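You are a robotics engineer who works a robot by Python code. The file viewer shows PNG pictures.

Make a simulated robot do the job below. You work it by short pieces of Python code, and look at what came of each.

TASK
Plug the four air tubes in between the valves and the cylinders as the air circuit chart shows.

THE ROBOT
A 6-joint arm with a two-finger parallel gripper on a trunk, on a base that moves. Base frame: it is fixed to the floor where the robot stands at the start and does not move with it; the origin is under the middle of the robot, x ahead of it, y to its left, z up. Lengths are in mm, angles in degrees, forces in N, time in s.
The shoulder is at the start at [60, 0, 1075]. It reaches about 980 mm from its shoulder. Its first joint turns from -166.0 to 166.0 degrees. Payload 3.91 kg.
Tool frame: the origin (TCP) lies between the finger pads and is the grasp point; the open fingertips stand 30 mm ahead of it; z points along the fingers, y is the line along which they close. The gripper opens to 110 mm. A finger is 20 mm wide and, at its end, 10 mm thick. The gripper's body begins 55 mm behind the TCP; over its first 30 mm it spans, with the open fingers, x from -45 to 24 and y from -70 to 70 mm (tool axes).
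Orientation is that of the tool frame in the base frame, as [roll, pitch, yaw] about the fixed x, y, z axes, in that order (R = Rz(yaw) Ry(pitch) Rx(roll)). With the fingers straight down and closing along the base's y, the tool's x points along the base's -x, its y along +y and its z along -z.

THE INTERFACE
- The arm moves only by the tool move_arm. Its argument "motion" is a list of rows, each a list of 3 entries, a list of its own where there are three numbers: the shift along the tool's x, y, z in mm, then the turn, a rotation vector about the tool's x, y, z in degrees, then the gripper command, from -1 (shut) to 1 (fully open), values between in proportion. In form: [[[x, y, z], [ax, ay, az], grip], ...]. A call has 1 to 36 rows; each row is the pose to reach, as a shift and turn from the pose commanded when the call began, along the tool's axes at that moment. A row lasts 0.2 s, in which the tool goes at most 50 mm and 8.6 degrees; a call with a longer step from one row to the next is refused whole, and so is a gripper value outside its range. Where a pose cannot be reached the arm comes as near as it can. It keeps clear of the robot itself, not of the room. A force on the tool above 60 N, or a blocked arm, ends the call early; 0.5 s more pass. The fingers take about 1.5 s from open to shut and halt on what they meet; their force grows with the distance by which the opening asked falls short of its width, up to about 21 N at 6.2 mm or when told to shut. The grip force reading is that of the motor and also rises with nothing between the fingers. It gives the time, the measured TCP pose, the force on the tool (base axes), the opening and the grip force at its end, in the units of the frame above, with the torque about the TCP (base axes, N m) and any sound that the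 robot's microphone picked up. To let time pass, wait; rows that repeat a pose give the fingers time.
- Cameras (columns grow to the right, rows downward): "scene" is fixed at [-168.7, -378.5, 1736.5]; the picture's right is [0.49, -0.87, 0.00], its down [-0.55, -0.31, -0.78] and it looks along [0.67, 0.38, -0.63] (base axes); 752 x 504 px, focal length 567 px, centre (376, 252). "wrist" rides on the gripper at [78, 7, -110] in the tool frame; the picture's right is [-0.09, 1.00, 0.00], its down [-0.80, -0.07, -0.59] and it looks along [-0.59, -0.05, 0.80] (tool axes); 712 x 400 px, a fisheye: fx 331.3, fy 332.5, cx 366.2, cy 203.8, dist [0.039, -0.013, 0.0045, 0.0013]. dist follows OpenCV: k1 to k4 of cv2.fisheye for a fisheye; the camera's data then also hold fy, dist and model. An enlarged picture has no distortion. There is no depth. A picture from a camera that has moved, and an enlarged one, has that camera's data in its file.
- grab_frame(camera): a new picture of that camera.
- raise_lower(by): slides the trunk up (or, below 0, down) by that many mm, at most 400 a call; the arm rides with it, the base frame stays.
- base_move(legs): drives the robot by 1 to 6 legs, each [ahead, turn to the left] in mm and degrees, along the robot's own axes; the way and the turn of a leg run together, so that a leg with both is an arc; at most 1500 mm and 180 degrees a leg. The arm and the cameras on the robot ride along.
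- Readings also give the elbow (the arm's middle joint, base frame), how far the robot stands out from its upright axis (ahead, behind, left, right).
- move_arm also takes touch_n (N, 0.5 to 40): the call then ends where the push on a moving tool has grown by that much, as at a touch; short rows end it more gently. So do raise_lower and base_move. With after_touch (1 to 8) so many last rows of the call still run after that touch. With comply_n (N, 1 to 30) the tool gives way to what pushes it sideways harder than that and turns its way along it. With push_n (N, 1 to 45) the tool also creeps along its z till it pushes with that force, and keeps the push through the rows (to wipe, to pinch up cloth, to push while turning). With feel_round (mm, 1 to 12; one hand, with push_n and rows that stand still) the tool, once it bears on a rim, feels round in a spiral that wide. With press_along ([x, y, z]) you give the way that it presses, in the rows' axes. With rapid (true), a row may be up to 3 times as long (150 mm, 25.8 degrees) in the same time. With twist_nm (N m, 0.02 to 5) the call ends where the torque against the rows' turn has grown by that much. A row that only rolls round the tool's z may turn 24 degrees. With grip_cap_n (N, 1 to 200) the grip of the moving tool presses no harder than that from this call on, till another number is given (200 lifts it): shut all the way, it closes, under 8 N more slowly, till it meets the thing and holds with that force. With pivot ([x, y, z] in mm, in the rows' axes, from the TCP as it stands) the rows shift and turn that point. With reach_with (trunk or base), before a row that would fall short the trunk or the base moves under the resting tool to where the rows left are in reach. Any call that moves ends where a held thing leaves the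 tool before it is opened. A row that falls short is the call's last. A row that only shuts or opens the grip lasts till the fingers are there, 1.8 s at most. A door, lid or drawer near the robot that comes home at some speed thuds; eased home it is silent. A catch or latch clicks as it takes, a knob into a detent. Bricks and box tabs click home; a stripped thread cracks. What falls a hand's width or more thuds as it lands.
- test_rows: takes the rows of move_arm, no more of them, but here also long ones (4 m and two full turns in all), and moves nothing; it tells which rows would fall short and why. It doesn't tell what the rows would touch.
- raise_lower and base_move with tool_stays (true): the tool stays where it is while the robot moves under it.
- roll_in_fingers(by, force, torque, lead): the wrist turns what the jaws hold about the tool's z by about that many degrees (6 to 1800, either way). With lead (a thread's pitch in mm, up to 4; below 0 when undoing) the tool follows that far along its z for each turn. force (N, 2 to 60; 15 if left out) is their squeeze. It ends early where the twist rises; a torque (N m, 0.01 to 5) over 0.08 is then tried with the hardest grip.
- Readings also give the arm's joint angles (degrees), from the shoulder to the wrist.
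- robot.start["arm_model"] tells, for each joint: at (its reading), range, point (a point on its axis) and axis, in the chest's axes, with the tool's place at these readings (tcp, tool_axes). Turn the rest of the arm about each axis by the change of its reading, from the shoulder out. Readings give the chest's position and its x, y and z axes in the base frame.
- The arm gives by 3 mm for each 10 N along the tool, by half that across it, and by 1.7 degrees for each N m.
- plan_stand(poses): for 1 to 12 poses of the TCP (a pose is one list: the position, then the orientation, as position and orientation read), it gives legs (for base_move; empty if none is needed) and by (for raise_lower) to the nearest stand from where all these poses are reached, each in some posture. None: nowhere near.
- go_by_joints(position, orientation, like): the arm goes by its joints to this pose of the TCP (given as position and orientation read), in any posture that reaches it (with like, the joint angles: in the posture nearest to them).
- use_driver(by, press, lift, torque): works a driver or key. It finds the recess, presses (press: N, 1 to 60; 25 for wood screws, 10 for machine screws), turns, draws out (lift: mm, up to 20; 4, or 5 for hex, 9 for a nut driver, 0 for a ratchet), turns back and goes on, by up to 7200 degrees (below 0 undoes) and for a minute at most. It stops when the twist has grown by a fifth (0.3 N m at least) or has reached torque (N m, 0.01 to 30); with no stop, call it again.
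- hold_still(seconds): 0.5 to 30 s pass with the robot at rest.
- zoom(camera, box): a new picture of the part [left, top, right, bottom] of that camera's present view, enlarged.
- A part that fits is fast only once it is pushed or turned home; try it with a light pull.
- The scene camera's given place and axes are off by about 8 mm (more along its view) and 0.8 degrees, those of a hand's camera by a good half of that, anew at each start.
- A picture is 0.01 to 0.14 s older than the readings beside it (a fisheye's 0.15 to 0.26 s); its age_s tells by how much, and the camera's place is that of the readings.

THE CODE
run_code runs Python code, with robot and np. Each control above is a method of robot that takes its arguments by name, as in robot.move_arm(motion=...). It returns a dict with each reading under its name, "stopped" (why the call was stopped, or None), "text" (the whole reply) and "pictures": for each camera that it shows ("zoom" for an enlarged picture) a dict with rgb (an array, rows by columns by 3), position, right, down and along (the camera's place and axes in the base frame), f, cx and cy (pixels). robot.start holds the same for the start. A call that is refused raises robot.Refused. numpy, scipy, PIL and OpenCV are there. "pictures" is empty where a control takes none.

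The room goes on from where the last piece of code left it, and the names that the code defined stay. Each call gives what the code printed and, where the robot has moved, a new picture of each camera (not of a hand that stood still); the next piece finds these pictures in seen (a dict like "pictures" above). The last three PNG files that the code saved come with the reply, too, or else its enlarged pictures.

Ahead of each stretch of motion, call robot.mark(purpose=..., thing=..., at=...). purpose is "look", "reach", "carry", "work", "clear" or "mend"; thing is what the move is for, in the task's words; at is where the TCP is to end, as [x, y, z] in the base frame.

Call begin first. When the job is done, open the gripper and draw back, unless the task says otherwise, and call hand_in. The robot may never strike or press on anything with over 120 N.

Request:
begin()

```text
The code runs in /workdir/runs/start0.
time_s: 0.0
position: [308.9, 280.3, 1249.1]
orientation: [-179.9, 0.0, -180.0]
ft_force: [0.4, 0.5, 0.2]
wrist_torque: [-0.01, -0.02, -0.03]
grip_width: 109.9
finger_force: 0.0
joint angles: [-48.5, -4.9, 0.0, 104.3, 0.0, 80.6, 48.5]
elbow: [61.7, -0.9, 1475.8]
trunk travel left (down, up): [-500.0, 110.0]
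robot x, y, heading: [1.8, -1.1, -0.1]
stands out: [363.0, 260.0, 350.0, 263.0]
chest position: [-0.4, 0.0, 1073.6]
chest axes: [[1.0, 0.0, 0.0], [0.0, 1.0, 0.0], [0.0, 0.0, 1.0]]
at 0 s; pictures: scene, wrist
```

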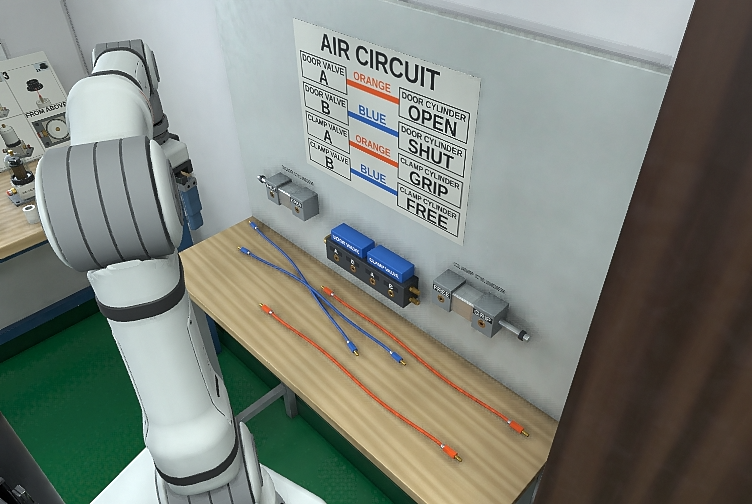

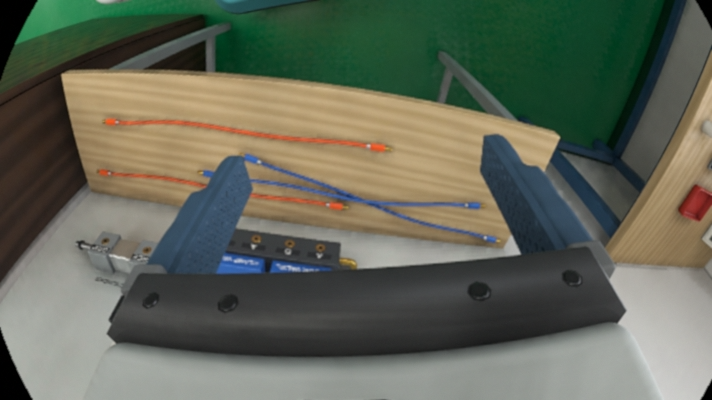

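```python
import numpy as np
from PIL import Image
s=robot.start
for k,v in s.items():
    if k not in('pictures','text'): print(k,v)
for c,p in s['pictures'].items():
    print(c,{k:v for k,v in p.items() if k!='rgb'})
r=robot.zoom(camera='scene',box=[240,140,440,330])
print({k:v for k,v in r['pictures']['zoom'].items() if k!='rgb'}, r['pictures']['zoom']['rgb'].shape)
r=robot.zoom(camera='scene',box=[400,240,560,360])
r=robot.zoom(camera='scene',box=[280,10,500,250])
```

```text
stopped None
time_s 0.0
position [308.9, 280.3, 1249.1]
orientation [-179.9, 0.0, -180.0]
ft_force [0.4, 0.5, 0.2]
wrist_torque [-0.01, -0.02, -0.03]
grip_width 109.9
finger_force 0.0
joint angles [-48.5, -4.9, 0.0, 104.3, 0.0, 80.6, 48.5]
elbow [61.7, -0.9, 1475.8]
trunk travel left (down, up) [-500.0, 110.0]
robot x, y, heading [1.8, -1.1, -0.1]
stands out [363.0, 260.0, 350.0, 263.0]
chest position [-0.4, 0.0, 1073.6]
chest axes [[1.0, 0.0, 0.0], [0.0, 1.0, 0.0], [0.0, 0.0, 1.0]]
arm_model {'at': [-48.46, -4.93, 0.0, 104.31, 0.0, 80.61, 48.46], 'range': [[-164.0, 164.0], [-84.0, 118.0], [0.0, 0.0], [2.0, 147.0], [-164.0, 164.0], [-115.0, 115.0], [-172.0, 172.0]], 'point': [[60.0, 0.0, -159.8], [60.0, -0.1, 0.2], [53.1, -7.8, 119.7], [62.2, 2.4, 401.9], [143.7, 94.4, 419.9], [308.3, 280.2, 378.9], [308.3, 280.2, 308.9]], 'axis': [[0.0, 0.0, -1.0], [-0.7485, 0.6632, 0.0], [0.0, 0.0, 0.0], [-0.7485, 0.6632, 0.0], [0.6543, 0.7385, -0.163], [-0.7485, 0.6632, 0.0], [0.0001, 0.0001, -1.0]], 'slides': [False, False, False, False, False, False, False], 'tcp': [308.4, 280.3, 173.9], 'tool_axes': [[-1.0, 0.0, -0.0001], [0.0, 1.0, 0.0001], [0.0001, 0.0001, -1.0]]}
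scene {'position': array([-168.7, -378.5, 1736.5]), 'right': array([ 0.4948, -0.869 ,  0.    ]), 'down': array([-0.548 , -0.3121, -0.7761]), 'along': array([ 0.6744,  0.384 , -0.6306]), 'f': 566.9, 'cx': 376.0, 'cy': 252.0, 'age_s': 0.069}
wrist {'position': array([ 230.6,  287. , 1357.8]), 'right': array([ 8.850e-02,  9.961e-01, -5.000e-04]), 'down': array([ 0.8003, -0.0709,  0.5953]), 'along': array([ 0.5929, -0.0531, -0.8035]), 'f': 331.3, 'cx': 366.2, 'cy': 203.8, 'fy': 332.5, 'dist': array([ 0.039 , -0.013 ,  0.0045,  0.0013]), 'model': 'fisheye', 'age_s': 0.21}
{'position': array([-168.7, -378.5, 1736.5]), 'right': array([ 0.4948, -0.869 ,  0.    ]), 'down': array([-0.548 , -0.3121, -0.7761]), 'along': array([ 0.6744,  0.384 , -0.6306]), 'f': 1503.8, 'cx': 471.5, 'cy': 297.1, 'age_s': 0.069} (504, 752, 3)
at 0 s; pictures: 002_zoom.png, 003_zoom.png, 004_zoom.png
```

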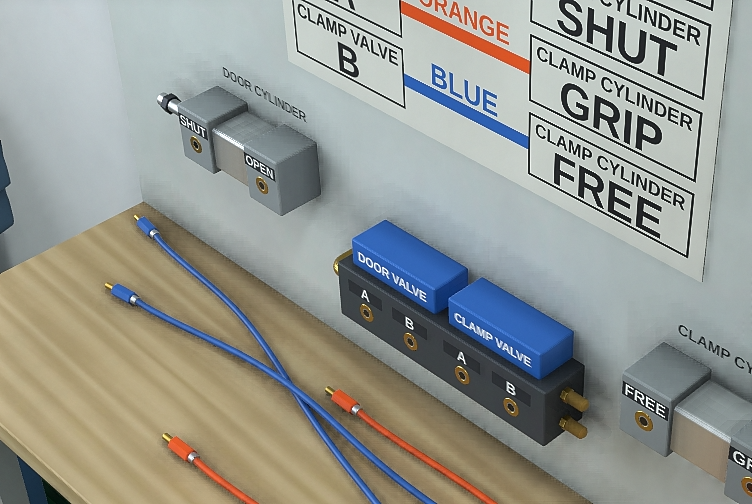

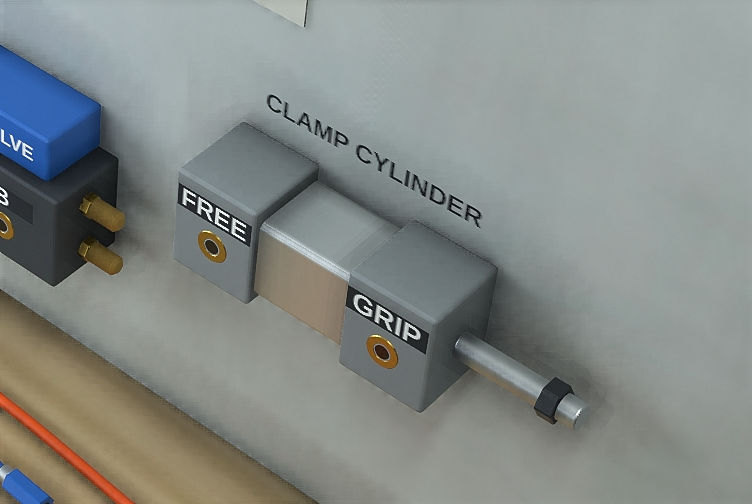

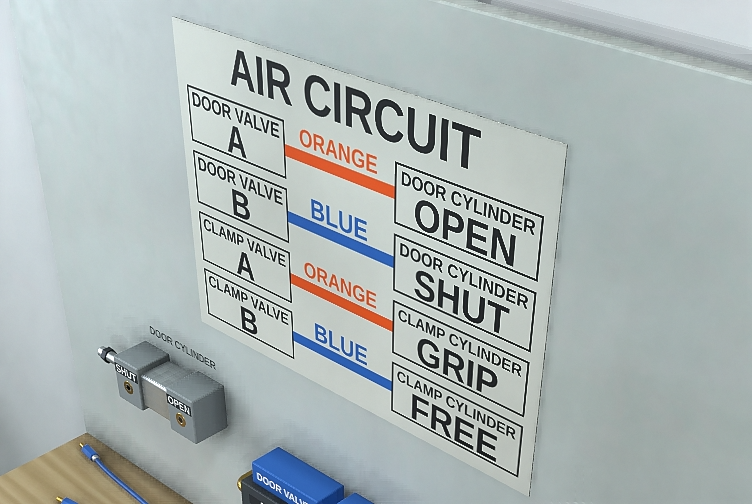

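```python
Z={}
Z['a']=robot.zoom(camera='scene',box=[225,210,350,330])['pictures']['zoom']
Z['b']=robot.zoom(camera='scene',box=[310,280,435,380])['pictures']['zoom']
Z['c']=robot.zoom(camera='scene',box=[420,390,545,474])['pictures']['zoom']
```

```text
at 0 s; pictures: 005_zoom.png, 006_zoom.png, 007_zoom.png
```

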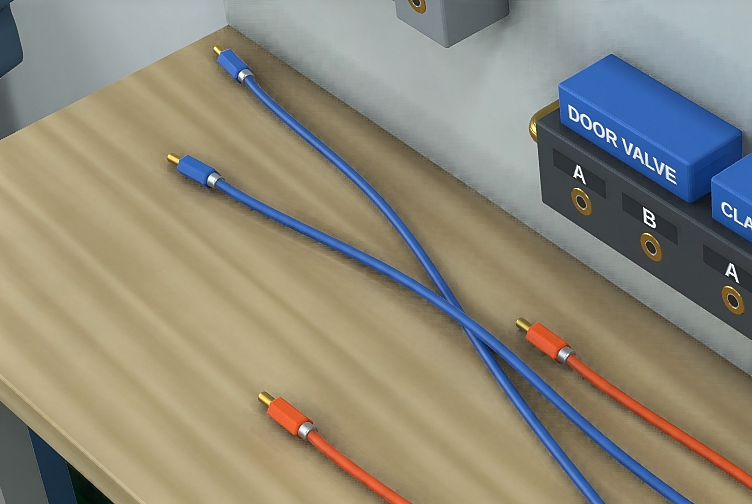

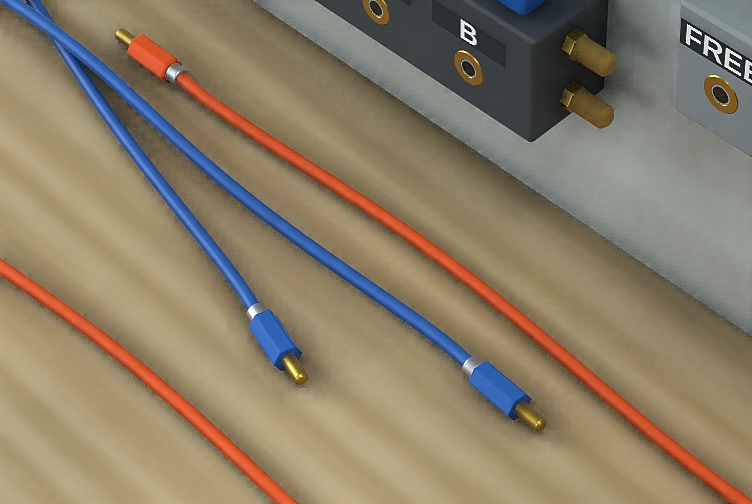

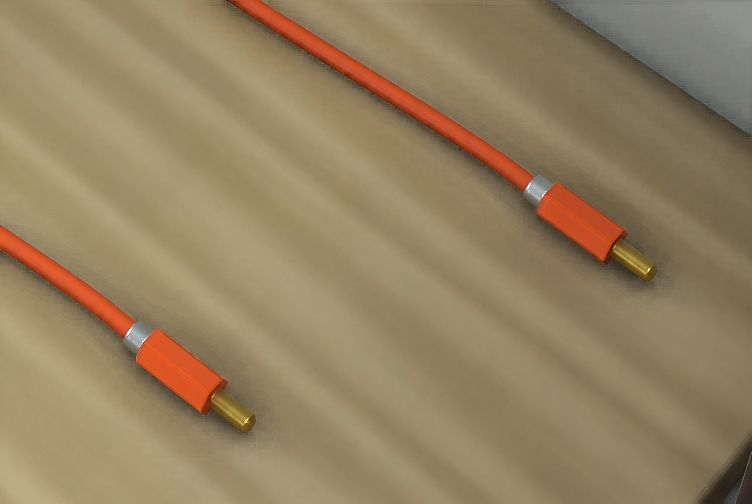

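```python
Z['wa']=robot.zoom(camera='wrist',box=[60,90,280,290])['pictures']['zoom']
Z['wb']=robot.zoom(camera='wrist',box=[220,130,400,280])['pictures']['zoom']
Z['wc']=robot.zoom(camera='wrist',box=[350,120,530,260])['pictures']['zoom']
for k in Z: print(k,{a:v for a,v in Z[k].items() if a!='rgb'},Z[k]['rgb'].shape)
```

```text
a {'position': array([-168.7, -378.5, 1736.5]), 'right': array([ 0.4948, -0.869 ,  0.    ]), 'down': array([-0.548 , -0.3121, -0.7761]), 'along': array([ 0.6744,  0.384 , -0.6306]), 'f': 2381.1, 'cx': 747.7, 'cy': 176.4, 'age_s': 0.069} (504, 752, 3)
b {'position': array([-168.7, -378.5, 1736.5]), 'right': array([ 0.4948, -0.869 ,  0.    ]), 'down': array([-0.548 , -0.3121, -0.7761]), 'along': array([ 0.6744,  0.384 , -0.6306]), 'f': 2857.3, 'cx': 393.6, 'cy': -141.1, 'age_s': 0.069} (504, 752, 3)
c {'position': array([-168.7, -378.5, 1736.5]), 'right': array([ 0.4948, -0.869 ,  0.    ]), 'down': array([-0.548 , -0.3121, -0.7761]), 'along': array([ 0.6744,  0.384 , -0.6306]), 'f': 3401.6, 'cx': -263.0, 'cy': -828.0, 'age_s': 0.069} (504, 752, 3)
wa {'position': array([ 230.6,  287. , 1357.8]), 'right': array([ 8.850e-02,  9.961e-01, -5.000e-04]), 'down': array([ 0.8003, -0.0709,  0.5953]), 'along': array([ 0.5929, -0.0531, -0.8035]), 'f': 667.6, 'cx': 889.4, 'cy': 398.7, 'age_s': 0.21} (712, 712, 3)
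wb {'position': array([ 230.6,  287. , 1357.8]), 'right': array([ 8.850e-02,  9.961e-01, -5.000e-04]), 'down': array([ 0.8003, -0.0709,  0.5953]), 'along': array([ 0.5929, -0.0531, -0.8035]), 'f': 1225.9, 'cx': 584.2, 'cy': 351.0, 'age_s': 0.21} (712, 712, 3)
wc {'position': array([ 230.6,  287. , 1357.8]), 'right': array([ 8.850e-02,  9.961e-01, -5.000e-04]), 'down': array([ 0.8003, -0.0709,  0.5953]), 'along': array([ 0.5929, -0.0531, -0.8035]), 'f': 1196.5, 'cx': 59.7, 'cy': 412.0, 'age_s': 0.21} (712, 712, 3)
at 0 s; pictures: 008_zoom.png, 009_zoom.png, 010_zoom.png
```

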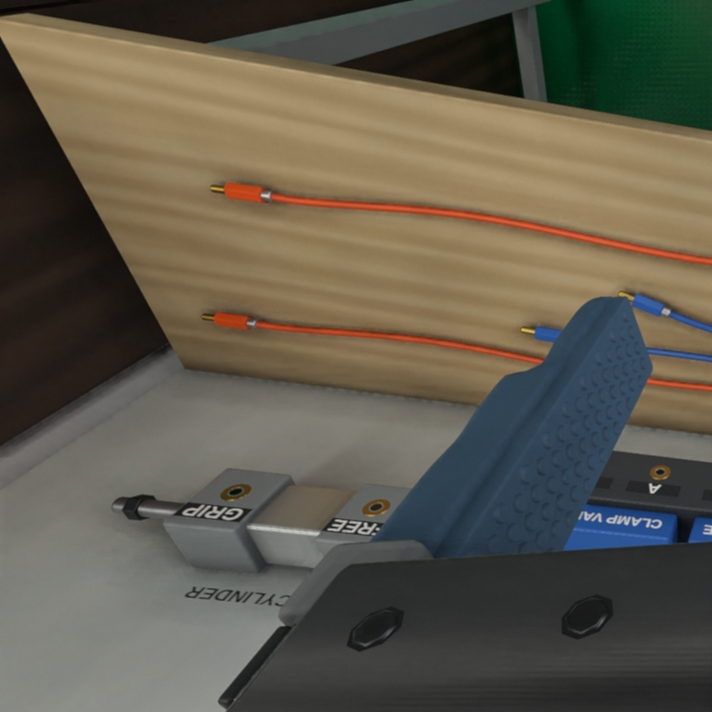

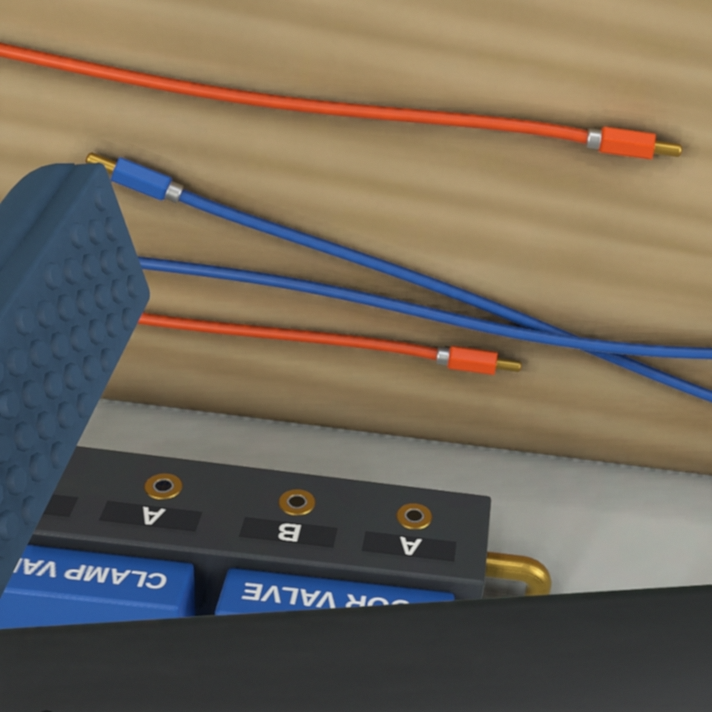

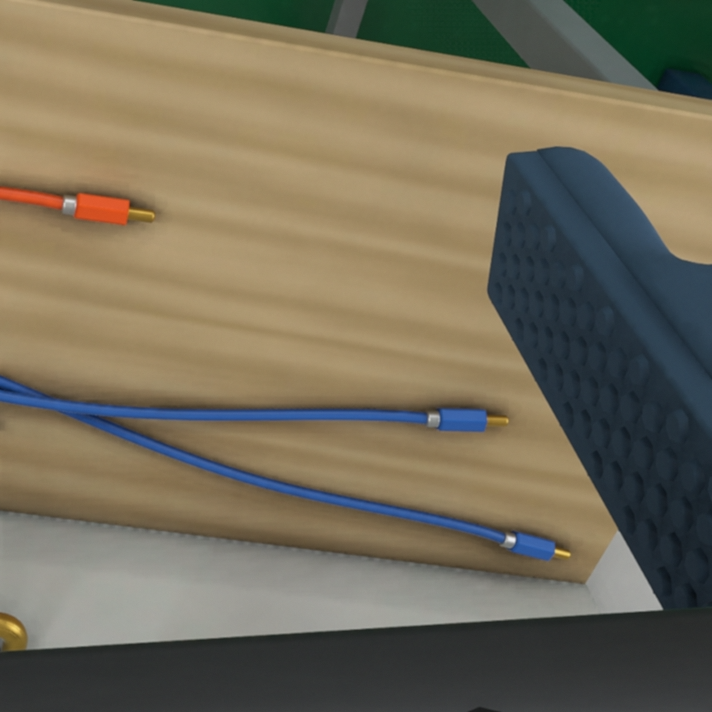

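```python
import cv2
from scipy.spatial.transform import Rotation as Rot
np.set_printoptions(precision=1,suppress=True,linewidth=160)
def ray(p,u,v):
    if p.get('model')=='fisheye':
        K=np.array([[p['f'],0,p['cx']],[0,p['fy'],p['cy']],[0,0,1.]])
        x,y=cv2.fisheye.undistortPoints(np.array([[[u,v]]],float),K,np.array(p['dist'],float))[0,0]
    else:
        x,y=(u-p['cx'])/p['f'],(v-p['cy'])/p['f']
    d=p['right']*x+p['down']*y+p['along']
    return np.array(p['position'],float),d/np.linalg.norm(d)
def proj(p,X):
    d=np.array(X,float)-p['position']; c=np.array([d@p['right'],d@p['down'],d@p['along']])
    if p.get('model')=='fisheye':
        K=np.array([[p['f'],0,p['cx']],[0,p['fy'],p['cy']],[0,0,1.]])
        return cv2.fisheye.distortPoints(np.array([[c[:2]/c[2]]]),K,np.array(p['dist'],float))[0,0]
    return np.array([p['cx']+p['f']*c[0]/c[2],p['cy']+p['f']*c[1]/c[2]])
def tri(rs):
    A=np.zeros((3,3));b=np.zeros(3)
    for o,d in rs:
        M=np.eye(3)-np.outer(d,d);A+=M;b+=M@o
    X=np.linalg.solve(A,b)
    return X,[round(float(np.linalg.norm(np.cross(X-o,d))),1) for o,d in rs]
def onz(r,z):
    o,d=r;return o+d*(z-o[2])/d[2]
Z['g']=robot.zoom(camera='scene',box=[400,240,560,360])['pictures']['zoom']
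Z['h']=robot.zoom(camera='scene',box=[240,140,440,330])['pictures']['zoom']
obs={'b1L':[('a',215,47),('wc',570,554)],'b2L':[('a',169,157),('wc',508,421)],
'o1L':[('a',518,321),('wb',520,366)],'o2L':[('a',261,395),('wb',681,150)],
'b1R':[('b',302,380),('wb',88,158)],'b2R':[('b',541,426),('wa',522,331)],
'o1R':[('c',652,274),('wa',203,317)],'o2R':[('c',251,426),('wa',211,188)],
'dA':[('a',581,201),('wb',414,516)],'dB':[('a',651,247),('wb',297,502)],'cA':[('a',733,299),('wb',163,486)],
'FREE':[('b',720,94),('wa',375,507)],'GRIP':[('g',382,351),('wa',236,492)],
'cornerL':[('a',229,26),('wc',586,583)]}
P={}
for k,o in obs.items():
    X,e=tri([ray(Z[c],u,v) for c,u,v in o]);P[k]=X;print(k,X,e)
```

```text
b1L [763.5 554.8 815.8] [2.5, 2.5]
b2L [657.1 503.5 816. ] [1.6, 1.6]
o1L [620.6 217.8 836.7] [1.1, 1.1]
o2L [504.8 308.6 831.7] [0.6, 0.6]
b1R [477.5  31.9 843.6] [0.2, 0.2]
b2R [503.3 -64.  846.5] [1.2, 1.2]
o1R [ 463.3 -329.3  852.4] [0.4, 0.4]
o2R [ 358.8 -245.6  852. ] [0.4, 0.4]
dA [623.4 172.  941.9] [2.2, 2.2]
dB [608.7 120.  943.2] [2.1, 2.1]
cA [592.1  62.4 945.5] [1.6, 1.6]
FREE [ 542.1 -110.5 1019.1] [1.7, 1.7]
GRIP [ 518.7 -198.4 1020.2] [1.4, 1.4]
cornerL [799.5 574.1 804.9] [3.6, 3.6]
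at 0 s; pictures: 011_zoom.png, 012_zoom.png
```

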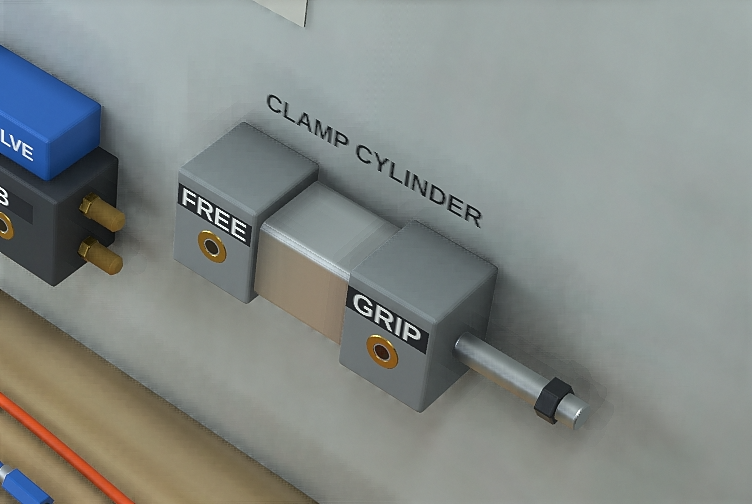

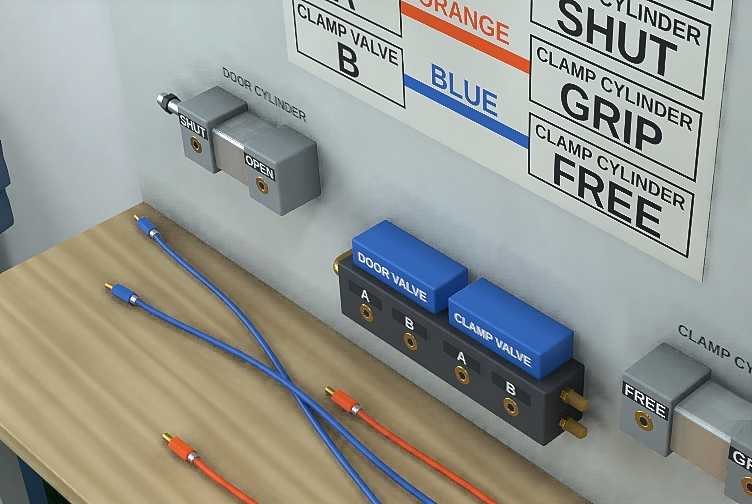

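```python
from PIL import ImageDraw
SC0=robot.start['pictures']['scene']; WR0=robot.start['pictures']['wrist']
def zscene(u,v,w=124):
    h=w*504/752
    l=min(max(u-w/2,0),752-w);t=min(max(v-h/2,0),504-h)
    return robot.zoom(camera='scene',box=[int(l),int(t),int(l+w),int(t+h)])['pictures']['zoom']
def montage(ims,name,cols=3):
    h=max(i.shape[0] for i in ims);w=max(i.shape[1] for i in ims)
    rows=(len(ims)+cols-1)//cols
    M=np.zeros((rows*h,cols*w,3),np.uint8)
    for k,i in enumerate(ims):
        M[(k//cols)*h:(k//cols)*h+i.shape[0],(k%cols)*w:(k%cols)*w+i.shape[1]]=i
    Image.fromarray(M).save(name)
Z['s1']=zscene(285,200);Z['s2']=zscene(365,275);Z['s3']=zscene(470,310)
Image.fromarray(Z['s1']['rgb']).save('s1.png');Image.fromarray(Z['s2']['rgb']).save('s2.png');Image.fromarray(Z['s3']['rgb']).save('s3.png')
```

```text
at 0 s; pictures: s1.png, s2.png, s3.png
```

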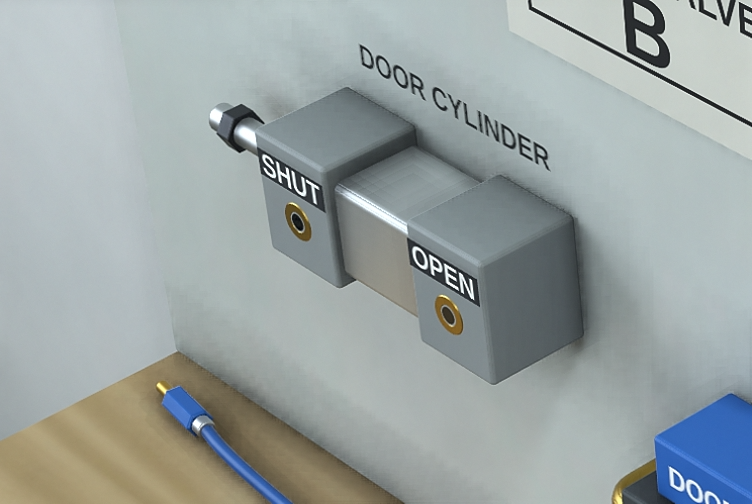

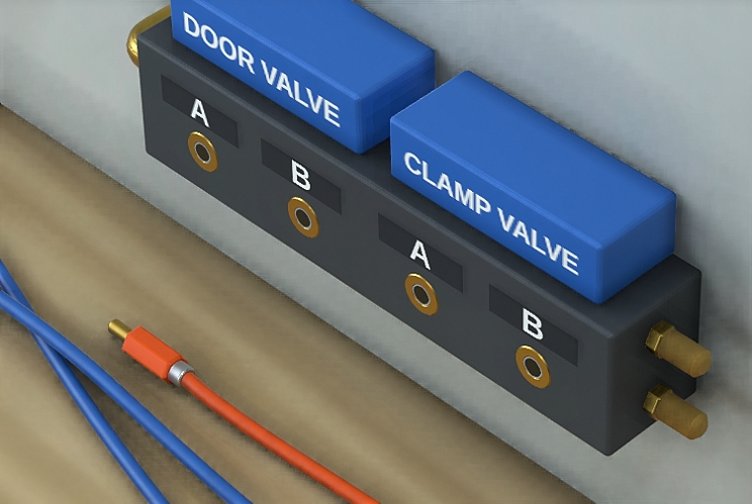

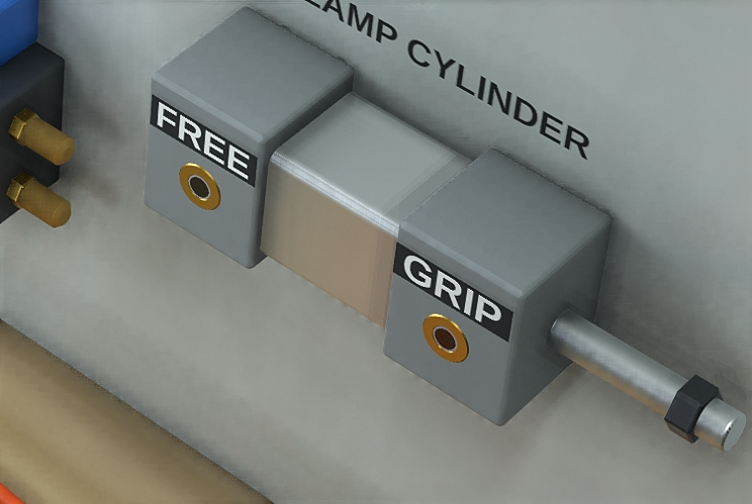

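```python
from scipy import ndimage as ndi
from scipy.optimize import least_squares
def ring(p,u,v,R=30):
    im=p['rgb'].astype(float);u=int(round(u));v=int(round(v))
    x0=max(u-R,0);y0=max(v-R,0)
    c=im[y0:v+R+1,x0:u+R+1]
    c=cv2.resize(c,None,fx=4,fy=4,interpolation=cv2.INTER_CUBIC)
    s=c[...,0]-c[...,2]
    bg=np.median(s);hi=np.percentile(s,98)
    m=s>(bg+hi)/2
    lab,n=ndi.label(m); 
    sz=ndi.sum(m,lab,range(1,n+1)); m=lab==(1+np.argmax(sz))
    cn=cv2.findContours(m.astype(np.uint8),cv2.RETR_EXTERNAL,cv2.CHAIN_APPROX_NONE)[0]
    h=cv2.convexHull(max(cn,key=len)); mm=np.zeros(m.shape,np.uint8);cv2.fillConvexPoly(mm,h,1)
    cn=cv2.findContours(mm,cv2.RETR_EXTERNAL,cv2.CHAIN_APPROX_NONE)[0][0]
    (a,b),(w,h_),ang=cv2.fitEllipse(cn)
    return x0+(a+.5)/4,y0+(b+.5)/4,w/4,h_/4
Z['ch']=robot.zoom(camera='scene',box=[280,10,500,250])['pictures']['zoom']
PO=[('SHUT','s1',298,221),('OPEN','s1',448,315),('dA','s2',202,152),('dB','s2',302,217),('cA','s2',421,294),('cB','s2',532,367),('FREE','s3',200,186),('GRIP','s3',445,338),
('dA','wb',414,516),('dB','wb',297,502),('cA','wb',163,486),('FREE','wa',375,507),('GRIP','wa',236,492)]
OB=[] # (name, cam kind, picture, u, v, sigma px)
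for n,c,u,v in PO:
    a=ring(Z[c],u,v,28 if c!='wa' else 18);print(n,c,np.array(a))
    OB.append((n,'w' if c[0]=='w' else 's',Z[c],a[0],a[1],1.0))
for k,o in obs.items():
    if k[0] in 'bo' or k=='cornerL':
        for c,u,v in o: OB.append((k,'w' if c[0]=='w' else 's',Z[c],u+.5,v+.5,2.0))
for n,u,v in [('TL',173,16),('TR',568,145),('BR',529,496),('BL',202,321)]: OB.append((n,'s',Z['ch'],u+.5,v+.5,1.5))
def axes(p): 
    M=np.array([p['right'],p['down'],p['along']],float).T
    U,_,Vt=np.linalg.svd(M);return U@Vt
def corr(p,c):
    M=axes(p); q=dict(p); q['position']=np.array(p['position'],float)+M@c[:3]
    M2=M@Rot.from_rotvec(np.radians(c[3:6])).as_matrix()
    q['right'],q['down'],q['along']=M2.T; return q
def WF(psi):
    c,s=np.cos(np.radians(psi)),np.sin(np.radians(psi));return np.array([[c,-s,0],[s,c,0],[0,0,1]])
ports=['SHUT','OPEN','dA','dB','cA','cB','FREE','GRIP'];tips=[k for k in obs if k[0] in 'bo']
def unpack(x):
    cs,cw=x[:6],x[6:12];psi,fv,fc,fw,zv,zc1,zc2,zt=x[12:20];W=WF(psi);X={}
    for i,n in enumerate(ports):
        X[n]=W@[fv if n[0] in 'dc' else fc,x[20+i],zv if n[0] in 'dc' else (zc1 if i<2 else zc2)]
    for i,n in enumerate(tips): X[n]=W@[x[28+2*i],x[29+2*i],zt+7]
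    l1,l2,z1,z2,lc=x[44:49]
    X['TL']=W@[fw,l1,z1];X['TR']=W@[fw,l2,z1];X['BR']=W@[fw,l2,z2];X['BL']=W@[fw,l1,z2];X['cornerL']=W@[fw,lc,zt]
    return cs,cw,X
def res(x):
    cs,cw,X=unpack(x);r=[]
    for n,k,p,u,v,sg in OB: r+=list((proj(corr(p,cs if k=='s' else cw),X[n])-[u,v])/sg)
    r+=list(cs/[5,5,8,.5,.5,.5])+list(cw/[3,3,4,.3,.3,.3])
    return np.array(r)
W=WF(-16)
x0=np.r_[np.zeros(12),-16,552,552,610,943,1020,1020,830,[560,470,337,283,223,169,43,-47],np.concatenate([(W.T@P[n])[:2] for n in tips]),450,50,1450,1100,770]
S=least_squares(res,x0,x_scale='jac');x=S.x
np.set_printoptions(precision=2,suppress=True,linewidth=160)
print('cost',S.cost,len(S.fun));print(x[:6],x[6:12]);print(x[12:20]);print(x[20:28]);print(dict(zip(tips,x[28:44].reshape(-1,2))));print(x[44:])
sd=np.sqrt(np.diag(np.linalg.inv(S.jac.T@S.jac)));print('sd',sd[:28])
print(S.fun.round(1))
```

```text
SHUT s1 [298.3 221.6  19.9  42.1]
OPEN s1 [448.9 314.9  21.3  43.2]
dA s2 [203.  151.8  22.7  44. ]
dB s2 [303.5 217.4  23.6  45.3]
cA s2 [421.7 294.4  24.9  46.3]
cB s2 [533.1 367.   26.1  47.5]
FREE s3 [199.8 186.6  31.4  53. ]
GRIP s3 [445.4 338.2  33.5  55.4]
dA wb [414.4 516.5  26.   35.2]
dB wb [297.1 502.5  26.   36.1]
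cA wb [163.4 486.7  25.8  37.8]
FREE wa [376.2 508.   15.3  27.7]
GRIP wa [236.1 492.6  14.6  30.4]
cost 2.5954783283169287 82
[-1.51 -0.76 -2.17  0.42 -0.47  0.23] [-0.41  0.05  0.96 -0.01  0.11  0.09]
[ -14.65  545.45  545.42  592.63  959.41 1026.83 1026.71  852.42]
[540.32 450.19 325.64 273.51 215.27 163.1   38.68 -51.68]
{'b1L': array([566.72, 701.4 ]), 'b2L': array([481.85, 629.37]), 'o1L': array([529.88, 367.61]), 'o2L': array([396.58, 422.36]), 'b1R': array([444.66, 158.59]), 'b2R': array([494.  ,  73.81]), 'o1R': array([ 525.6 , -190.22]), 'o2R': array([ 404.66, -136.16])}
[ 458.23   35.28 1425.12 1122.51  724.8 ]
sd [4.27 3.84 7.19 0.19 0.21 0.22 2.93 2.78 3.68 0.26 0.21 0.21 0.31 5.23 5.12 6.25 5.56 5.34 5.16 6.44 6.42 5.68 4.16 3.97 3.83 3.76 3.94 4.26]
[-0.1  0.1  0.1 -0.1 -0.   0.2 -0.   0.1 -0.   0.  -0.1  0.1 -0.   0.   0.  -0.   0.1  0.1  0.   0.2 -0.1  0.2 -0.  -0.1  0.   0.1  0.1  0.4  0.2  0.2  0.1
 -0.5 -0.1 -0.4  0.1  0.2  0.1  0.1 -0.1 -0.2 -0.1 -0.1 -0.1 -0.4 -0.2 -0.2  0.1 -0.4 -0.2 -0.8  0.1  0.1  0.3 -0.1  0.1  0.1  0.4 -0.  -0.3 -0.4 -0.3 -0.1
 -0.   0.1  0.  -0.1 -0.1  0.1  0.  -0.2 -0.3 -0.2 -0.3  0.8 -0.9  0.5 -0.1  0.   0.2 -0.   0.4  0.3]
at 0 s; pictures: 016_zoom.png
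```

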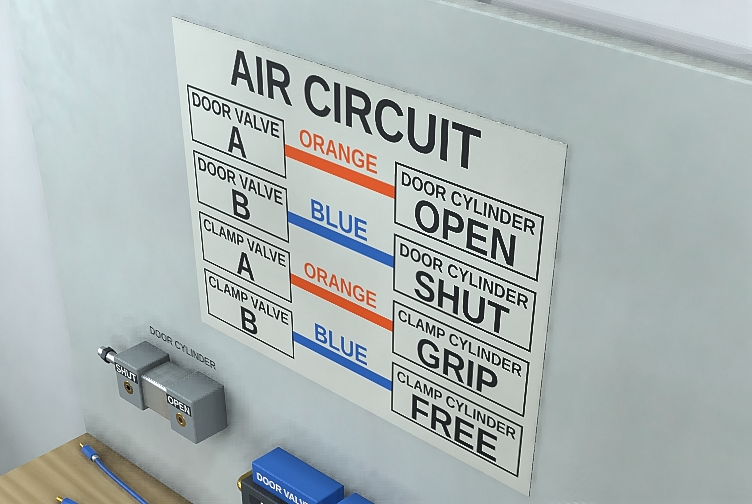

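```python
CS,CW,XW=unpack(x);PSI=x[12];W=WF(PSI);ZT=x[19]
def topview(p,z,name,fr=(200,640),lr=(-330,780),s=1.2,c=None):
    q=corr(p,CS if c is None else c)
    L,F=np.meshgrid(np.arange(lr[1],lr[0],-1/s),np.arange(fr[1],fr[0],-1/s))
    X=np.stack([F,L,np.full_like(F,z)],-1)@W.T-q['position']
    u=q['cx']+q['f']*(X@q['right'])/(X@q['along'])-.5;v=q['cy']+q['f']*(X@q['down'])/(X@q['along'])-.5
    im=Image.fromarray(cv2.remap(p['rgb'],u.astype(np.float32),v.astype(np.float32),cv2.INTER_CUBIC));d=ImageDraw.Draw(im)
    for l in range(-300,800,100): d.line([((lr[1]-l)*s,0),((lr[1]-l)*s,12)],fill='red');d.text(((lr[1]-l)*s+2,12),str(l),fill='red')
    for f in range(200,650,50): d.line([(0,(fr[1]-f)*s),(12,(fr[1]-f)*s)],fill='red');d.text((14,(fr[1]-f)*s-5),str(f),fill='red')
    for n in ports:
        a=W.T@XW[n];d.ellipse([(lr[1]-a[1])*s-3,(fr[1]-a[0])*s-3,(lr[1]-a[1])*s+3,(fr[1]-a[0])*s+3],fill='yellow');d.text(((lr[1]-a[1])*s,(fr[1]-a[0])*s-16),n,fill='black')
    im.save(name)
pz=robot.zoom(camera='scene',box=[170,190,570,504])['pictures']['zoom']
topview(pz,ZT+5,'top.png')
# dimensions
def S_on(c,u,v,z): return W.T@onz(ray(corr(Z[c],CS),u,v),z)
def S_onf(c,u,v,f):
    o,d=ray(corr(Z[c],CS),u,v);o=W.T@o;d=W.T@d;return o+d*(f-o[0])/d[0]
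for nm,u,v in [('tip',251,426),('stem base',215,398),('hex back',149,346),('ferrule back',130,331)]: print(nm,S_on('c',u,v,ZT+7))
print('scale mm/px',np.linalg.norm(XW['o2R']-SC0['position'])/Z['c']['f'])
for nm,c,u,v in [('valve BL','s2',147,151),('valve TL','s2',139,42),('valve BR','s2',609,455),('valve TR','s2',611,337),('coil TR','s2',601,247),('grip TL','s3',398,222),('grip TR','s3',521,297),('grip BR','s3',499,425),('free TL','s3',152,76),('open TR','s1',484,266),('open BR','s1',494,383),('shut TL','s1',256,133)]: print(nm,S_onf(c,u,v,x[13]))
print(robot.start['text'])
```

```text
tip [ 404.73 -135.88  859.42]
stem base [ 404.53 -123.16  859.42]
hex back [404.33 -99.21 859.42]
ferrule back [404.28 -92.19 859.42]
scale mm/px 0.30360849644909005
valve BL [545.45 357.42 941.85]
valve TL [545.45 357.   992.38]
valve BR [545.45 128.5  942.27]
valve TR [545.45 129.18 994.38]
coil TR [ 545.45  134.49 1029.29]
grip TL [ 545.45  -30.97 1058.69]
grip TR [ 545.45  -73.09 1058.26]
grip BR [ 545.45  -73.08 1006.69]
free TL [ 545.45   59.58 1058.09]
open TR [ 545.45  425.74 1059.41]
open BR [ 545.45  427.24 1007.53]
shut TL [ 545.45  560.26 1057.62]
time_s: 0.0
position: [308.9, 280.3, 1249.1]
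orientation: [-179.9, 0.0, -180.0]
ft_force: [0.4, 0.5, 0.2]
wrist_torque: [-0.01, -0.02, -0.03]
grip_width: 109.9
finger_force: 0.0
joint angles: [-48.5, -4.9, 0.0, 104.3, 0.0, 80.6, 48.5]
elbow: [61.7, -0.9, 1475.8]
trunk travel left (down, up): [-500.0, 110.0]
robot x, y, heading: [1.8, -1.1, -0.1]
stands out: [363.0, 260.0, 350.0, 263.0]
chest position: [-0.4, 0.0, 1073.6]
chest axes: [[1.0, 0.0, 0.0], [0.0, 1.0, 0.0], [0.0, 0.0, 1.0]]
at 0 s; pictures: top.png
```

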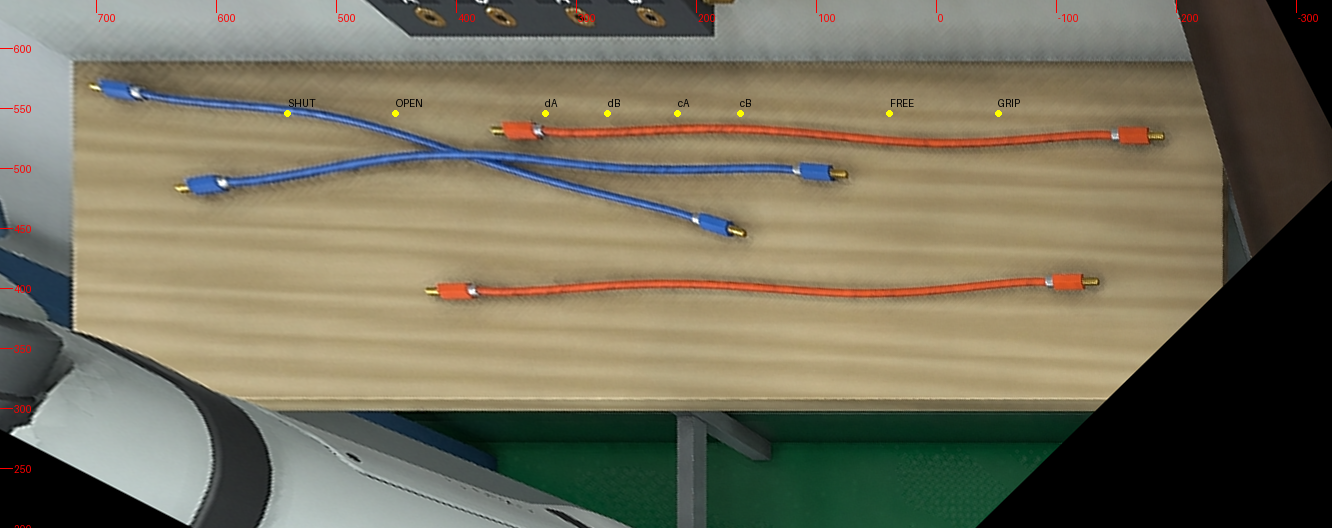

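```python
a=zscene(180,185,160)
b=robot.zoom(camera='wrist',box=[150,120,290,260])['pictures']['zoom']
c=robot.zoom(camera='wrist',box=[460,120,600,260])['pictures']['zoom']
Z['fL']=b;Z['fR']=c
d=zscene(275,312,124)
Z['o2L']=d
montage([a['rgb'],d['rgb']],'m1.png',2);montage([b['rgb'],c['rgb']],'m2.png',2)
print([ (k,v) for k,v in b.items() if k in('f','cx','cy')],[ (k,v) for k,v in c.items() if k in('f','cx','cy')])
```

```text
[('f', 1333.6), ('cx', 1023.5), ('cy', 422.6)] [('f', 1264.8), ('cx', -366.9), ('cy', 421.1)]
at 0 s; pictures: m1.png, m2.png
```

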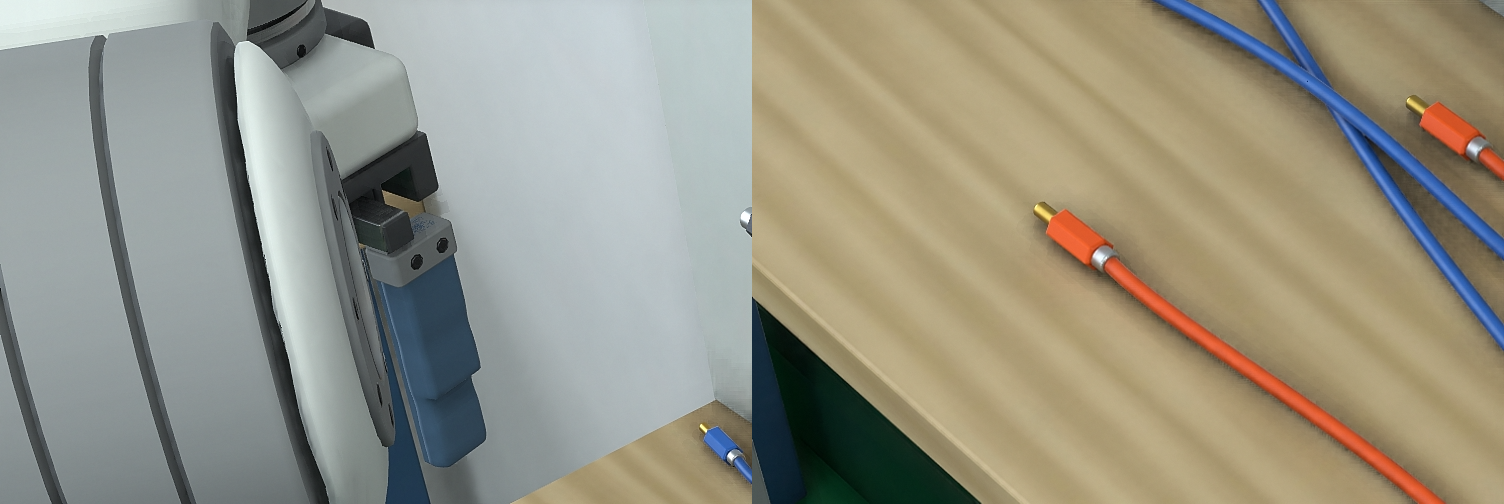

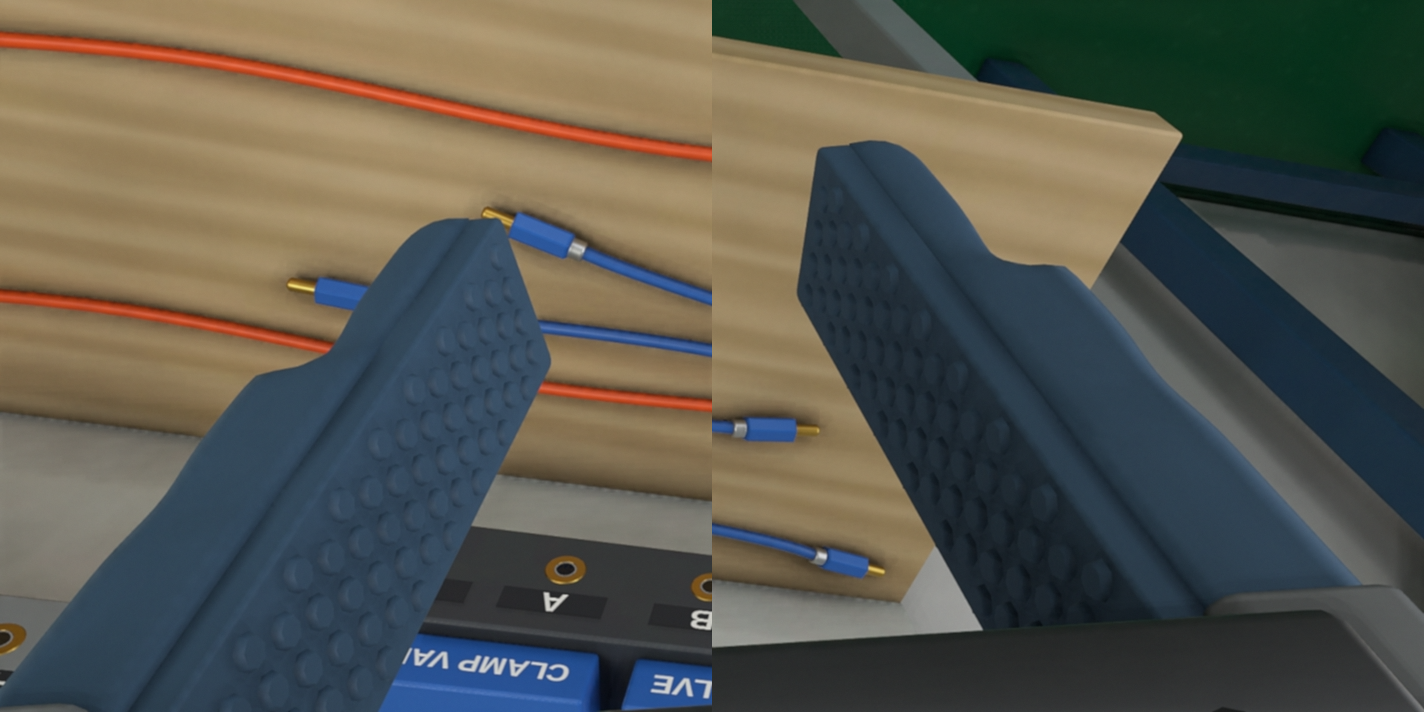

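```python
import time
def pose(r): return np.array(r['position'],float),Rot.from_euler('xyz',r['orientation'],degrees=True).as_matrix()
p0,R0=pose(robot.start)
for c,u,v,y in [('fL',501,221,-55),('fL',551,362,-55),('fR',107,150,55),('fR',86,294,55)]:
    o,d=ray(corr(Z[c],CW),u,v);o=R0.T@(o-p0);d=R0.T@d;print(c,o,o+d*(y-o[1])/d[1])
UP=np.array([0,0,1.])
def Rtool(a,tilt=15,roll=0):
    "a: plug direction in the wall frame (deg; 0 = into the wall, +90 = left)"
    d=W@[np.cos(np.radians(a)),np.sin(np.radians(a)),0];t=np.radians(tilt)
    z=d*np.sin(t)-UP*np.cos(t);x_=-d*np.cos(t)-UP*np.sin(t)
    return Rot.from_rotvec(d*np.radians(roll)).as_matrix()@np.array([x_,np.cross(z,x_),z]).T
def G(w): return float(np.clip(w/55-1,-1,1))
ST={'p':p0.copy(),'R':R0.copy(),'g':1.0,'r':robot.start}
from scipy.interpolate import PchipInterpolator,CubicSpline
def rows_of(ps,Rs,gs):
    return [[[float(v) for v in ST['R'].T@(p-ST['p'])],[float(v) for v in Rot.from_matrix(ST['R'].T@R).as_rotvec(degrees=True)],float(g)] for p,R,g in zip(ps,Rs,gs)]
def plan(wps,v=180,w=35,nmin=2,ease=True):
    "wps: list of (p,R,g); smooth path through them"
    ps=np.array([ST['p']]+[a[0] for a in wps]);Rs=[ST['R']]+[a[1] for a in wps];gs=np.array([ST['g']]+[a[2] for a in wps])
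    Rm=Rs[len(Rs)//2] if len(Rs)>2 else Rs[0]
    rv=np.array([Rot.from_matrix(Rm.T@R).as_rotvec(degrees=True) for R in Rs])
    dt=[max(np.linalg.norm(ps[i+1]-ps[i])/v,np.degrees(Rot.from_matrix(Rs[i].T@Rs[i+1]).magnitude())/w,1e-3) for i in range(len(wps))]
    t=np.r_[0,np.cumsum(dt)];f=PchipInterpolator(t,np.c_[ps,rv,gs])
    n=max(nmin,int(np.ceil(t[-1]/.2))+(2 if ease else 0))
    while True:
        wt=np.ones(n)
        if ease and n>=5: wt[0]=.45;wt[1]=.85;wt[-1]=.3;wt[-2]=.65
        s=np.cumsum(wt)/wt.sum()*t[-1];Y=f(np.minimum(s,t[-1]))
        P_=Y[:,:3];R_=[Rm@Rot.from_rotvec(a,degrees=True).as_matrix() for a in Y[:,3:6]]
        PP=np.vstack([ST['p'],P_]);RR=[ST['R']]+R_
        if np.linalg.norm(np.diff(PP,axis=0),axis=1).max()<49 and max(np.degrees(Rot.from_matrix(RR[i].T@RR[i+1]).magnitude()) for i in range(n))<8.4: break
        n+=1
    return list(P_),R_,list(np.clip(Y[:,6],-1,1))
def show(r):
    p,R=pose(r)
    print('t',r['time_s'],'stop',r['stopped'],'TCPw',W.T@p,'err',W.T@(p-ST['p']),'rot',round(np.degrees(Rot.from_matrix(ST['R'].T@R).magnitude()),2),'Fw',W.T@np.array(r['ft_force']),'T',W.T@np.array(r['wrist_torque']),'w',r['grip_width'],r['finger_force'],'q',r['joint angles'],{k:r[k] for k in r if 'sound' in k or 'heard' in k})
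def run(ps,Rs,gs,**kw):
    r=robot.move_arm(motion=rows_of(ps,Rs,gs),**kw);ST['r']=r
    if r['stopped'] or 'push_n' in kw or 'comply_n' in kw:
        ST['p'],ST['R']=pose(r);ST['g']=gs[-1];print(r['text'])
    else: ST['p'],ST['R'],ST['g']=np.array(ps[-1]),Rs[-1],gs[-1]
    show(r);return r
def go(wps,v=180,w=35,nmin=2,ease=True,**kw):
    ps,Rs,gs=plan(wps,v,w,nmin,ease)
    while len(ps):
        k=len(ps) if len(ps)<=36 else (len(ps)+1)//2
        r=run(ps[:k],Rs[:k],gs[:k],**kw);ps,Rs,gs=ps[k:],Rs[k:],gs[k:]
        if r['stopped']: break
    return r
def test(wps):
    print(robot.test_rows(motion=rows_of(*zip(*wps)))['text'])
def Wp(f,l,z): return W@np.array([f,l,z],float)
for nm,u,v in [('tip',1037-752,206),('fer',1103-752,258)]: print(nm,S_on('o2L',u,v,ZT+7))
Rg=Rtool(90);pg=Wp(397,394,ZT+6)-Rg[:,2]*26
test([(pg-Rg[:,2]*90,Rg,G(32)),(pg,Rg,G(32)),(Wp(480,450,1052),Rtool(0),-1),(Wp(520,450,1052),Rtool(0),-1),(Wp(400,40,ZT+30),Rtool(-90),-1),(Wp(520,326,985),Rtool(0),-1),(Wp(520,540,1052),Rtool(0),-1),(Wp(485,600,ZT+30),Rtool(100),-1),(Wp(526,-150,ZT+30),Rtool(-70),-1),(Wp(330,40,ZT+30),Rtool(-120),-1)])
```

```text
fL [  77.72    6.05 -107.97] [ 15.46 -55.    19.39]
fL [  77.72    6.05 -107.97] [ -2.59 -55.    19.18]
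fR [  77.72    6.05 -107.97] [12.04 55.   26.23]
fR [  77.72    6.05 -107.97] [-7.12 55.   26.32]
tip [396.58 423.15 859.42]
fer [396.97 383.88 859.42]
every row is in reach
at 0 s; pictures: scene, wrist
```

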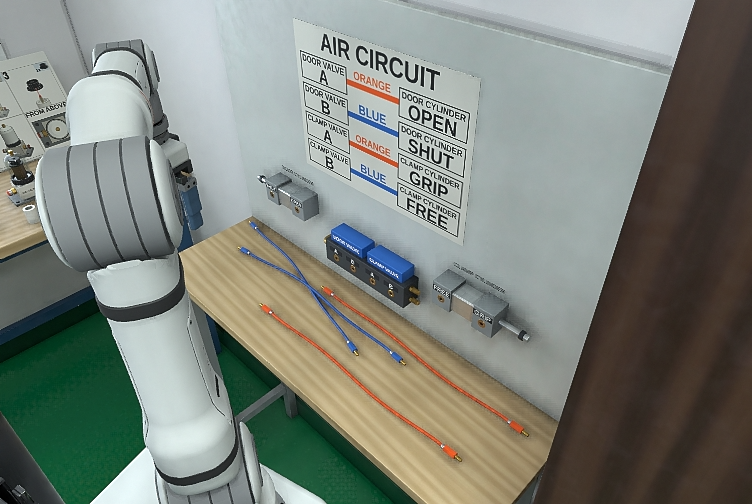

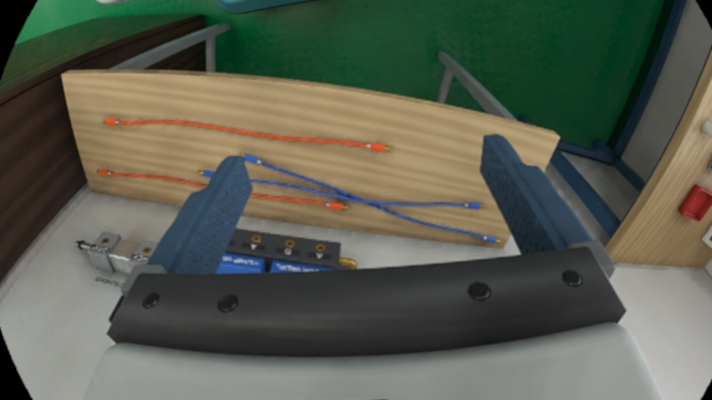

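```python
robot.mark(purpose='reach',thing='orange air tube (door valve A to door cylinder OPEN), first plug',at=[float(v) for v in pg])
r=go([(pg-Rg[:,2]*65,Rg,G(34))],v=200,w=38)
time.sleep(.4)
def wfull():
    return robot.grab_frame(camera='wrist')['pictures']['wrist']
def zw(u,v,w=120):
    l=min(max(u-w/2,0),712-w);t=min(max(v-w/2,0),400-w)
    return robot.zoom(camera='wrist',box=[int(l),int(t),int(l+w),int(t+w)])['pictures']['zoom']
wp=wfull();uv=proj(corr(wp,CW),Wp(397,400,ZT+6));print(uv)
Z['p1']=zw(*uv,w=120)
```

```text
t 3.5 stop None TCPw [395.72 369.56 945.9 ] err [-1.28 -0.89 -0.42] rot 0.39 Fw [0.85 0.32 0.2 ] T [ 0.01 -0.02  0.  ] w 33.8 0.0 q [-27.0, 25.1, 0.0, 118.8, 24.5, 28.0, -69.5] {}
[364.18 123.51]
at 3 s; pictures: scene, wrist, 026_zoom.png
```

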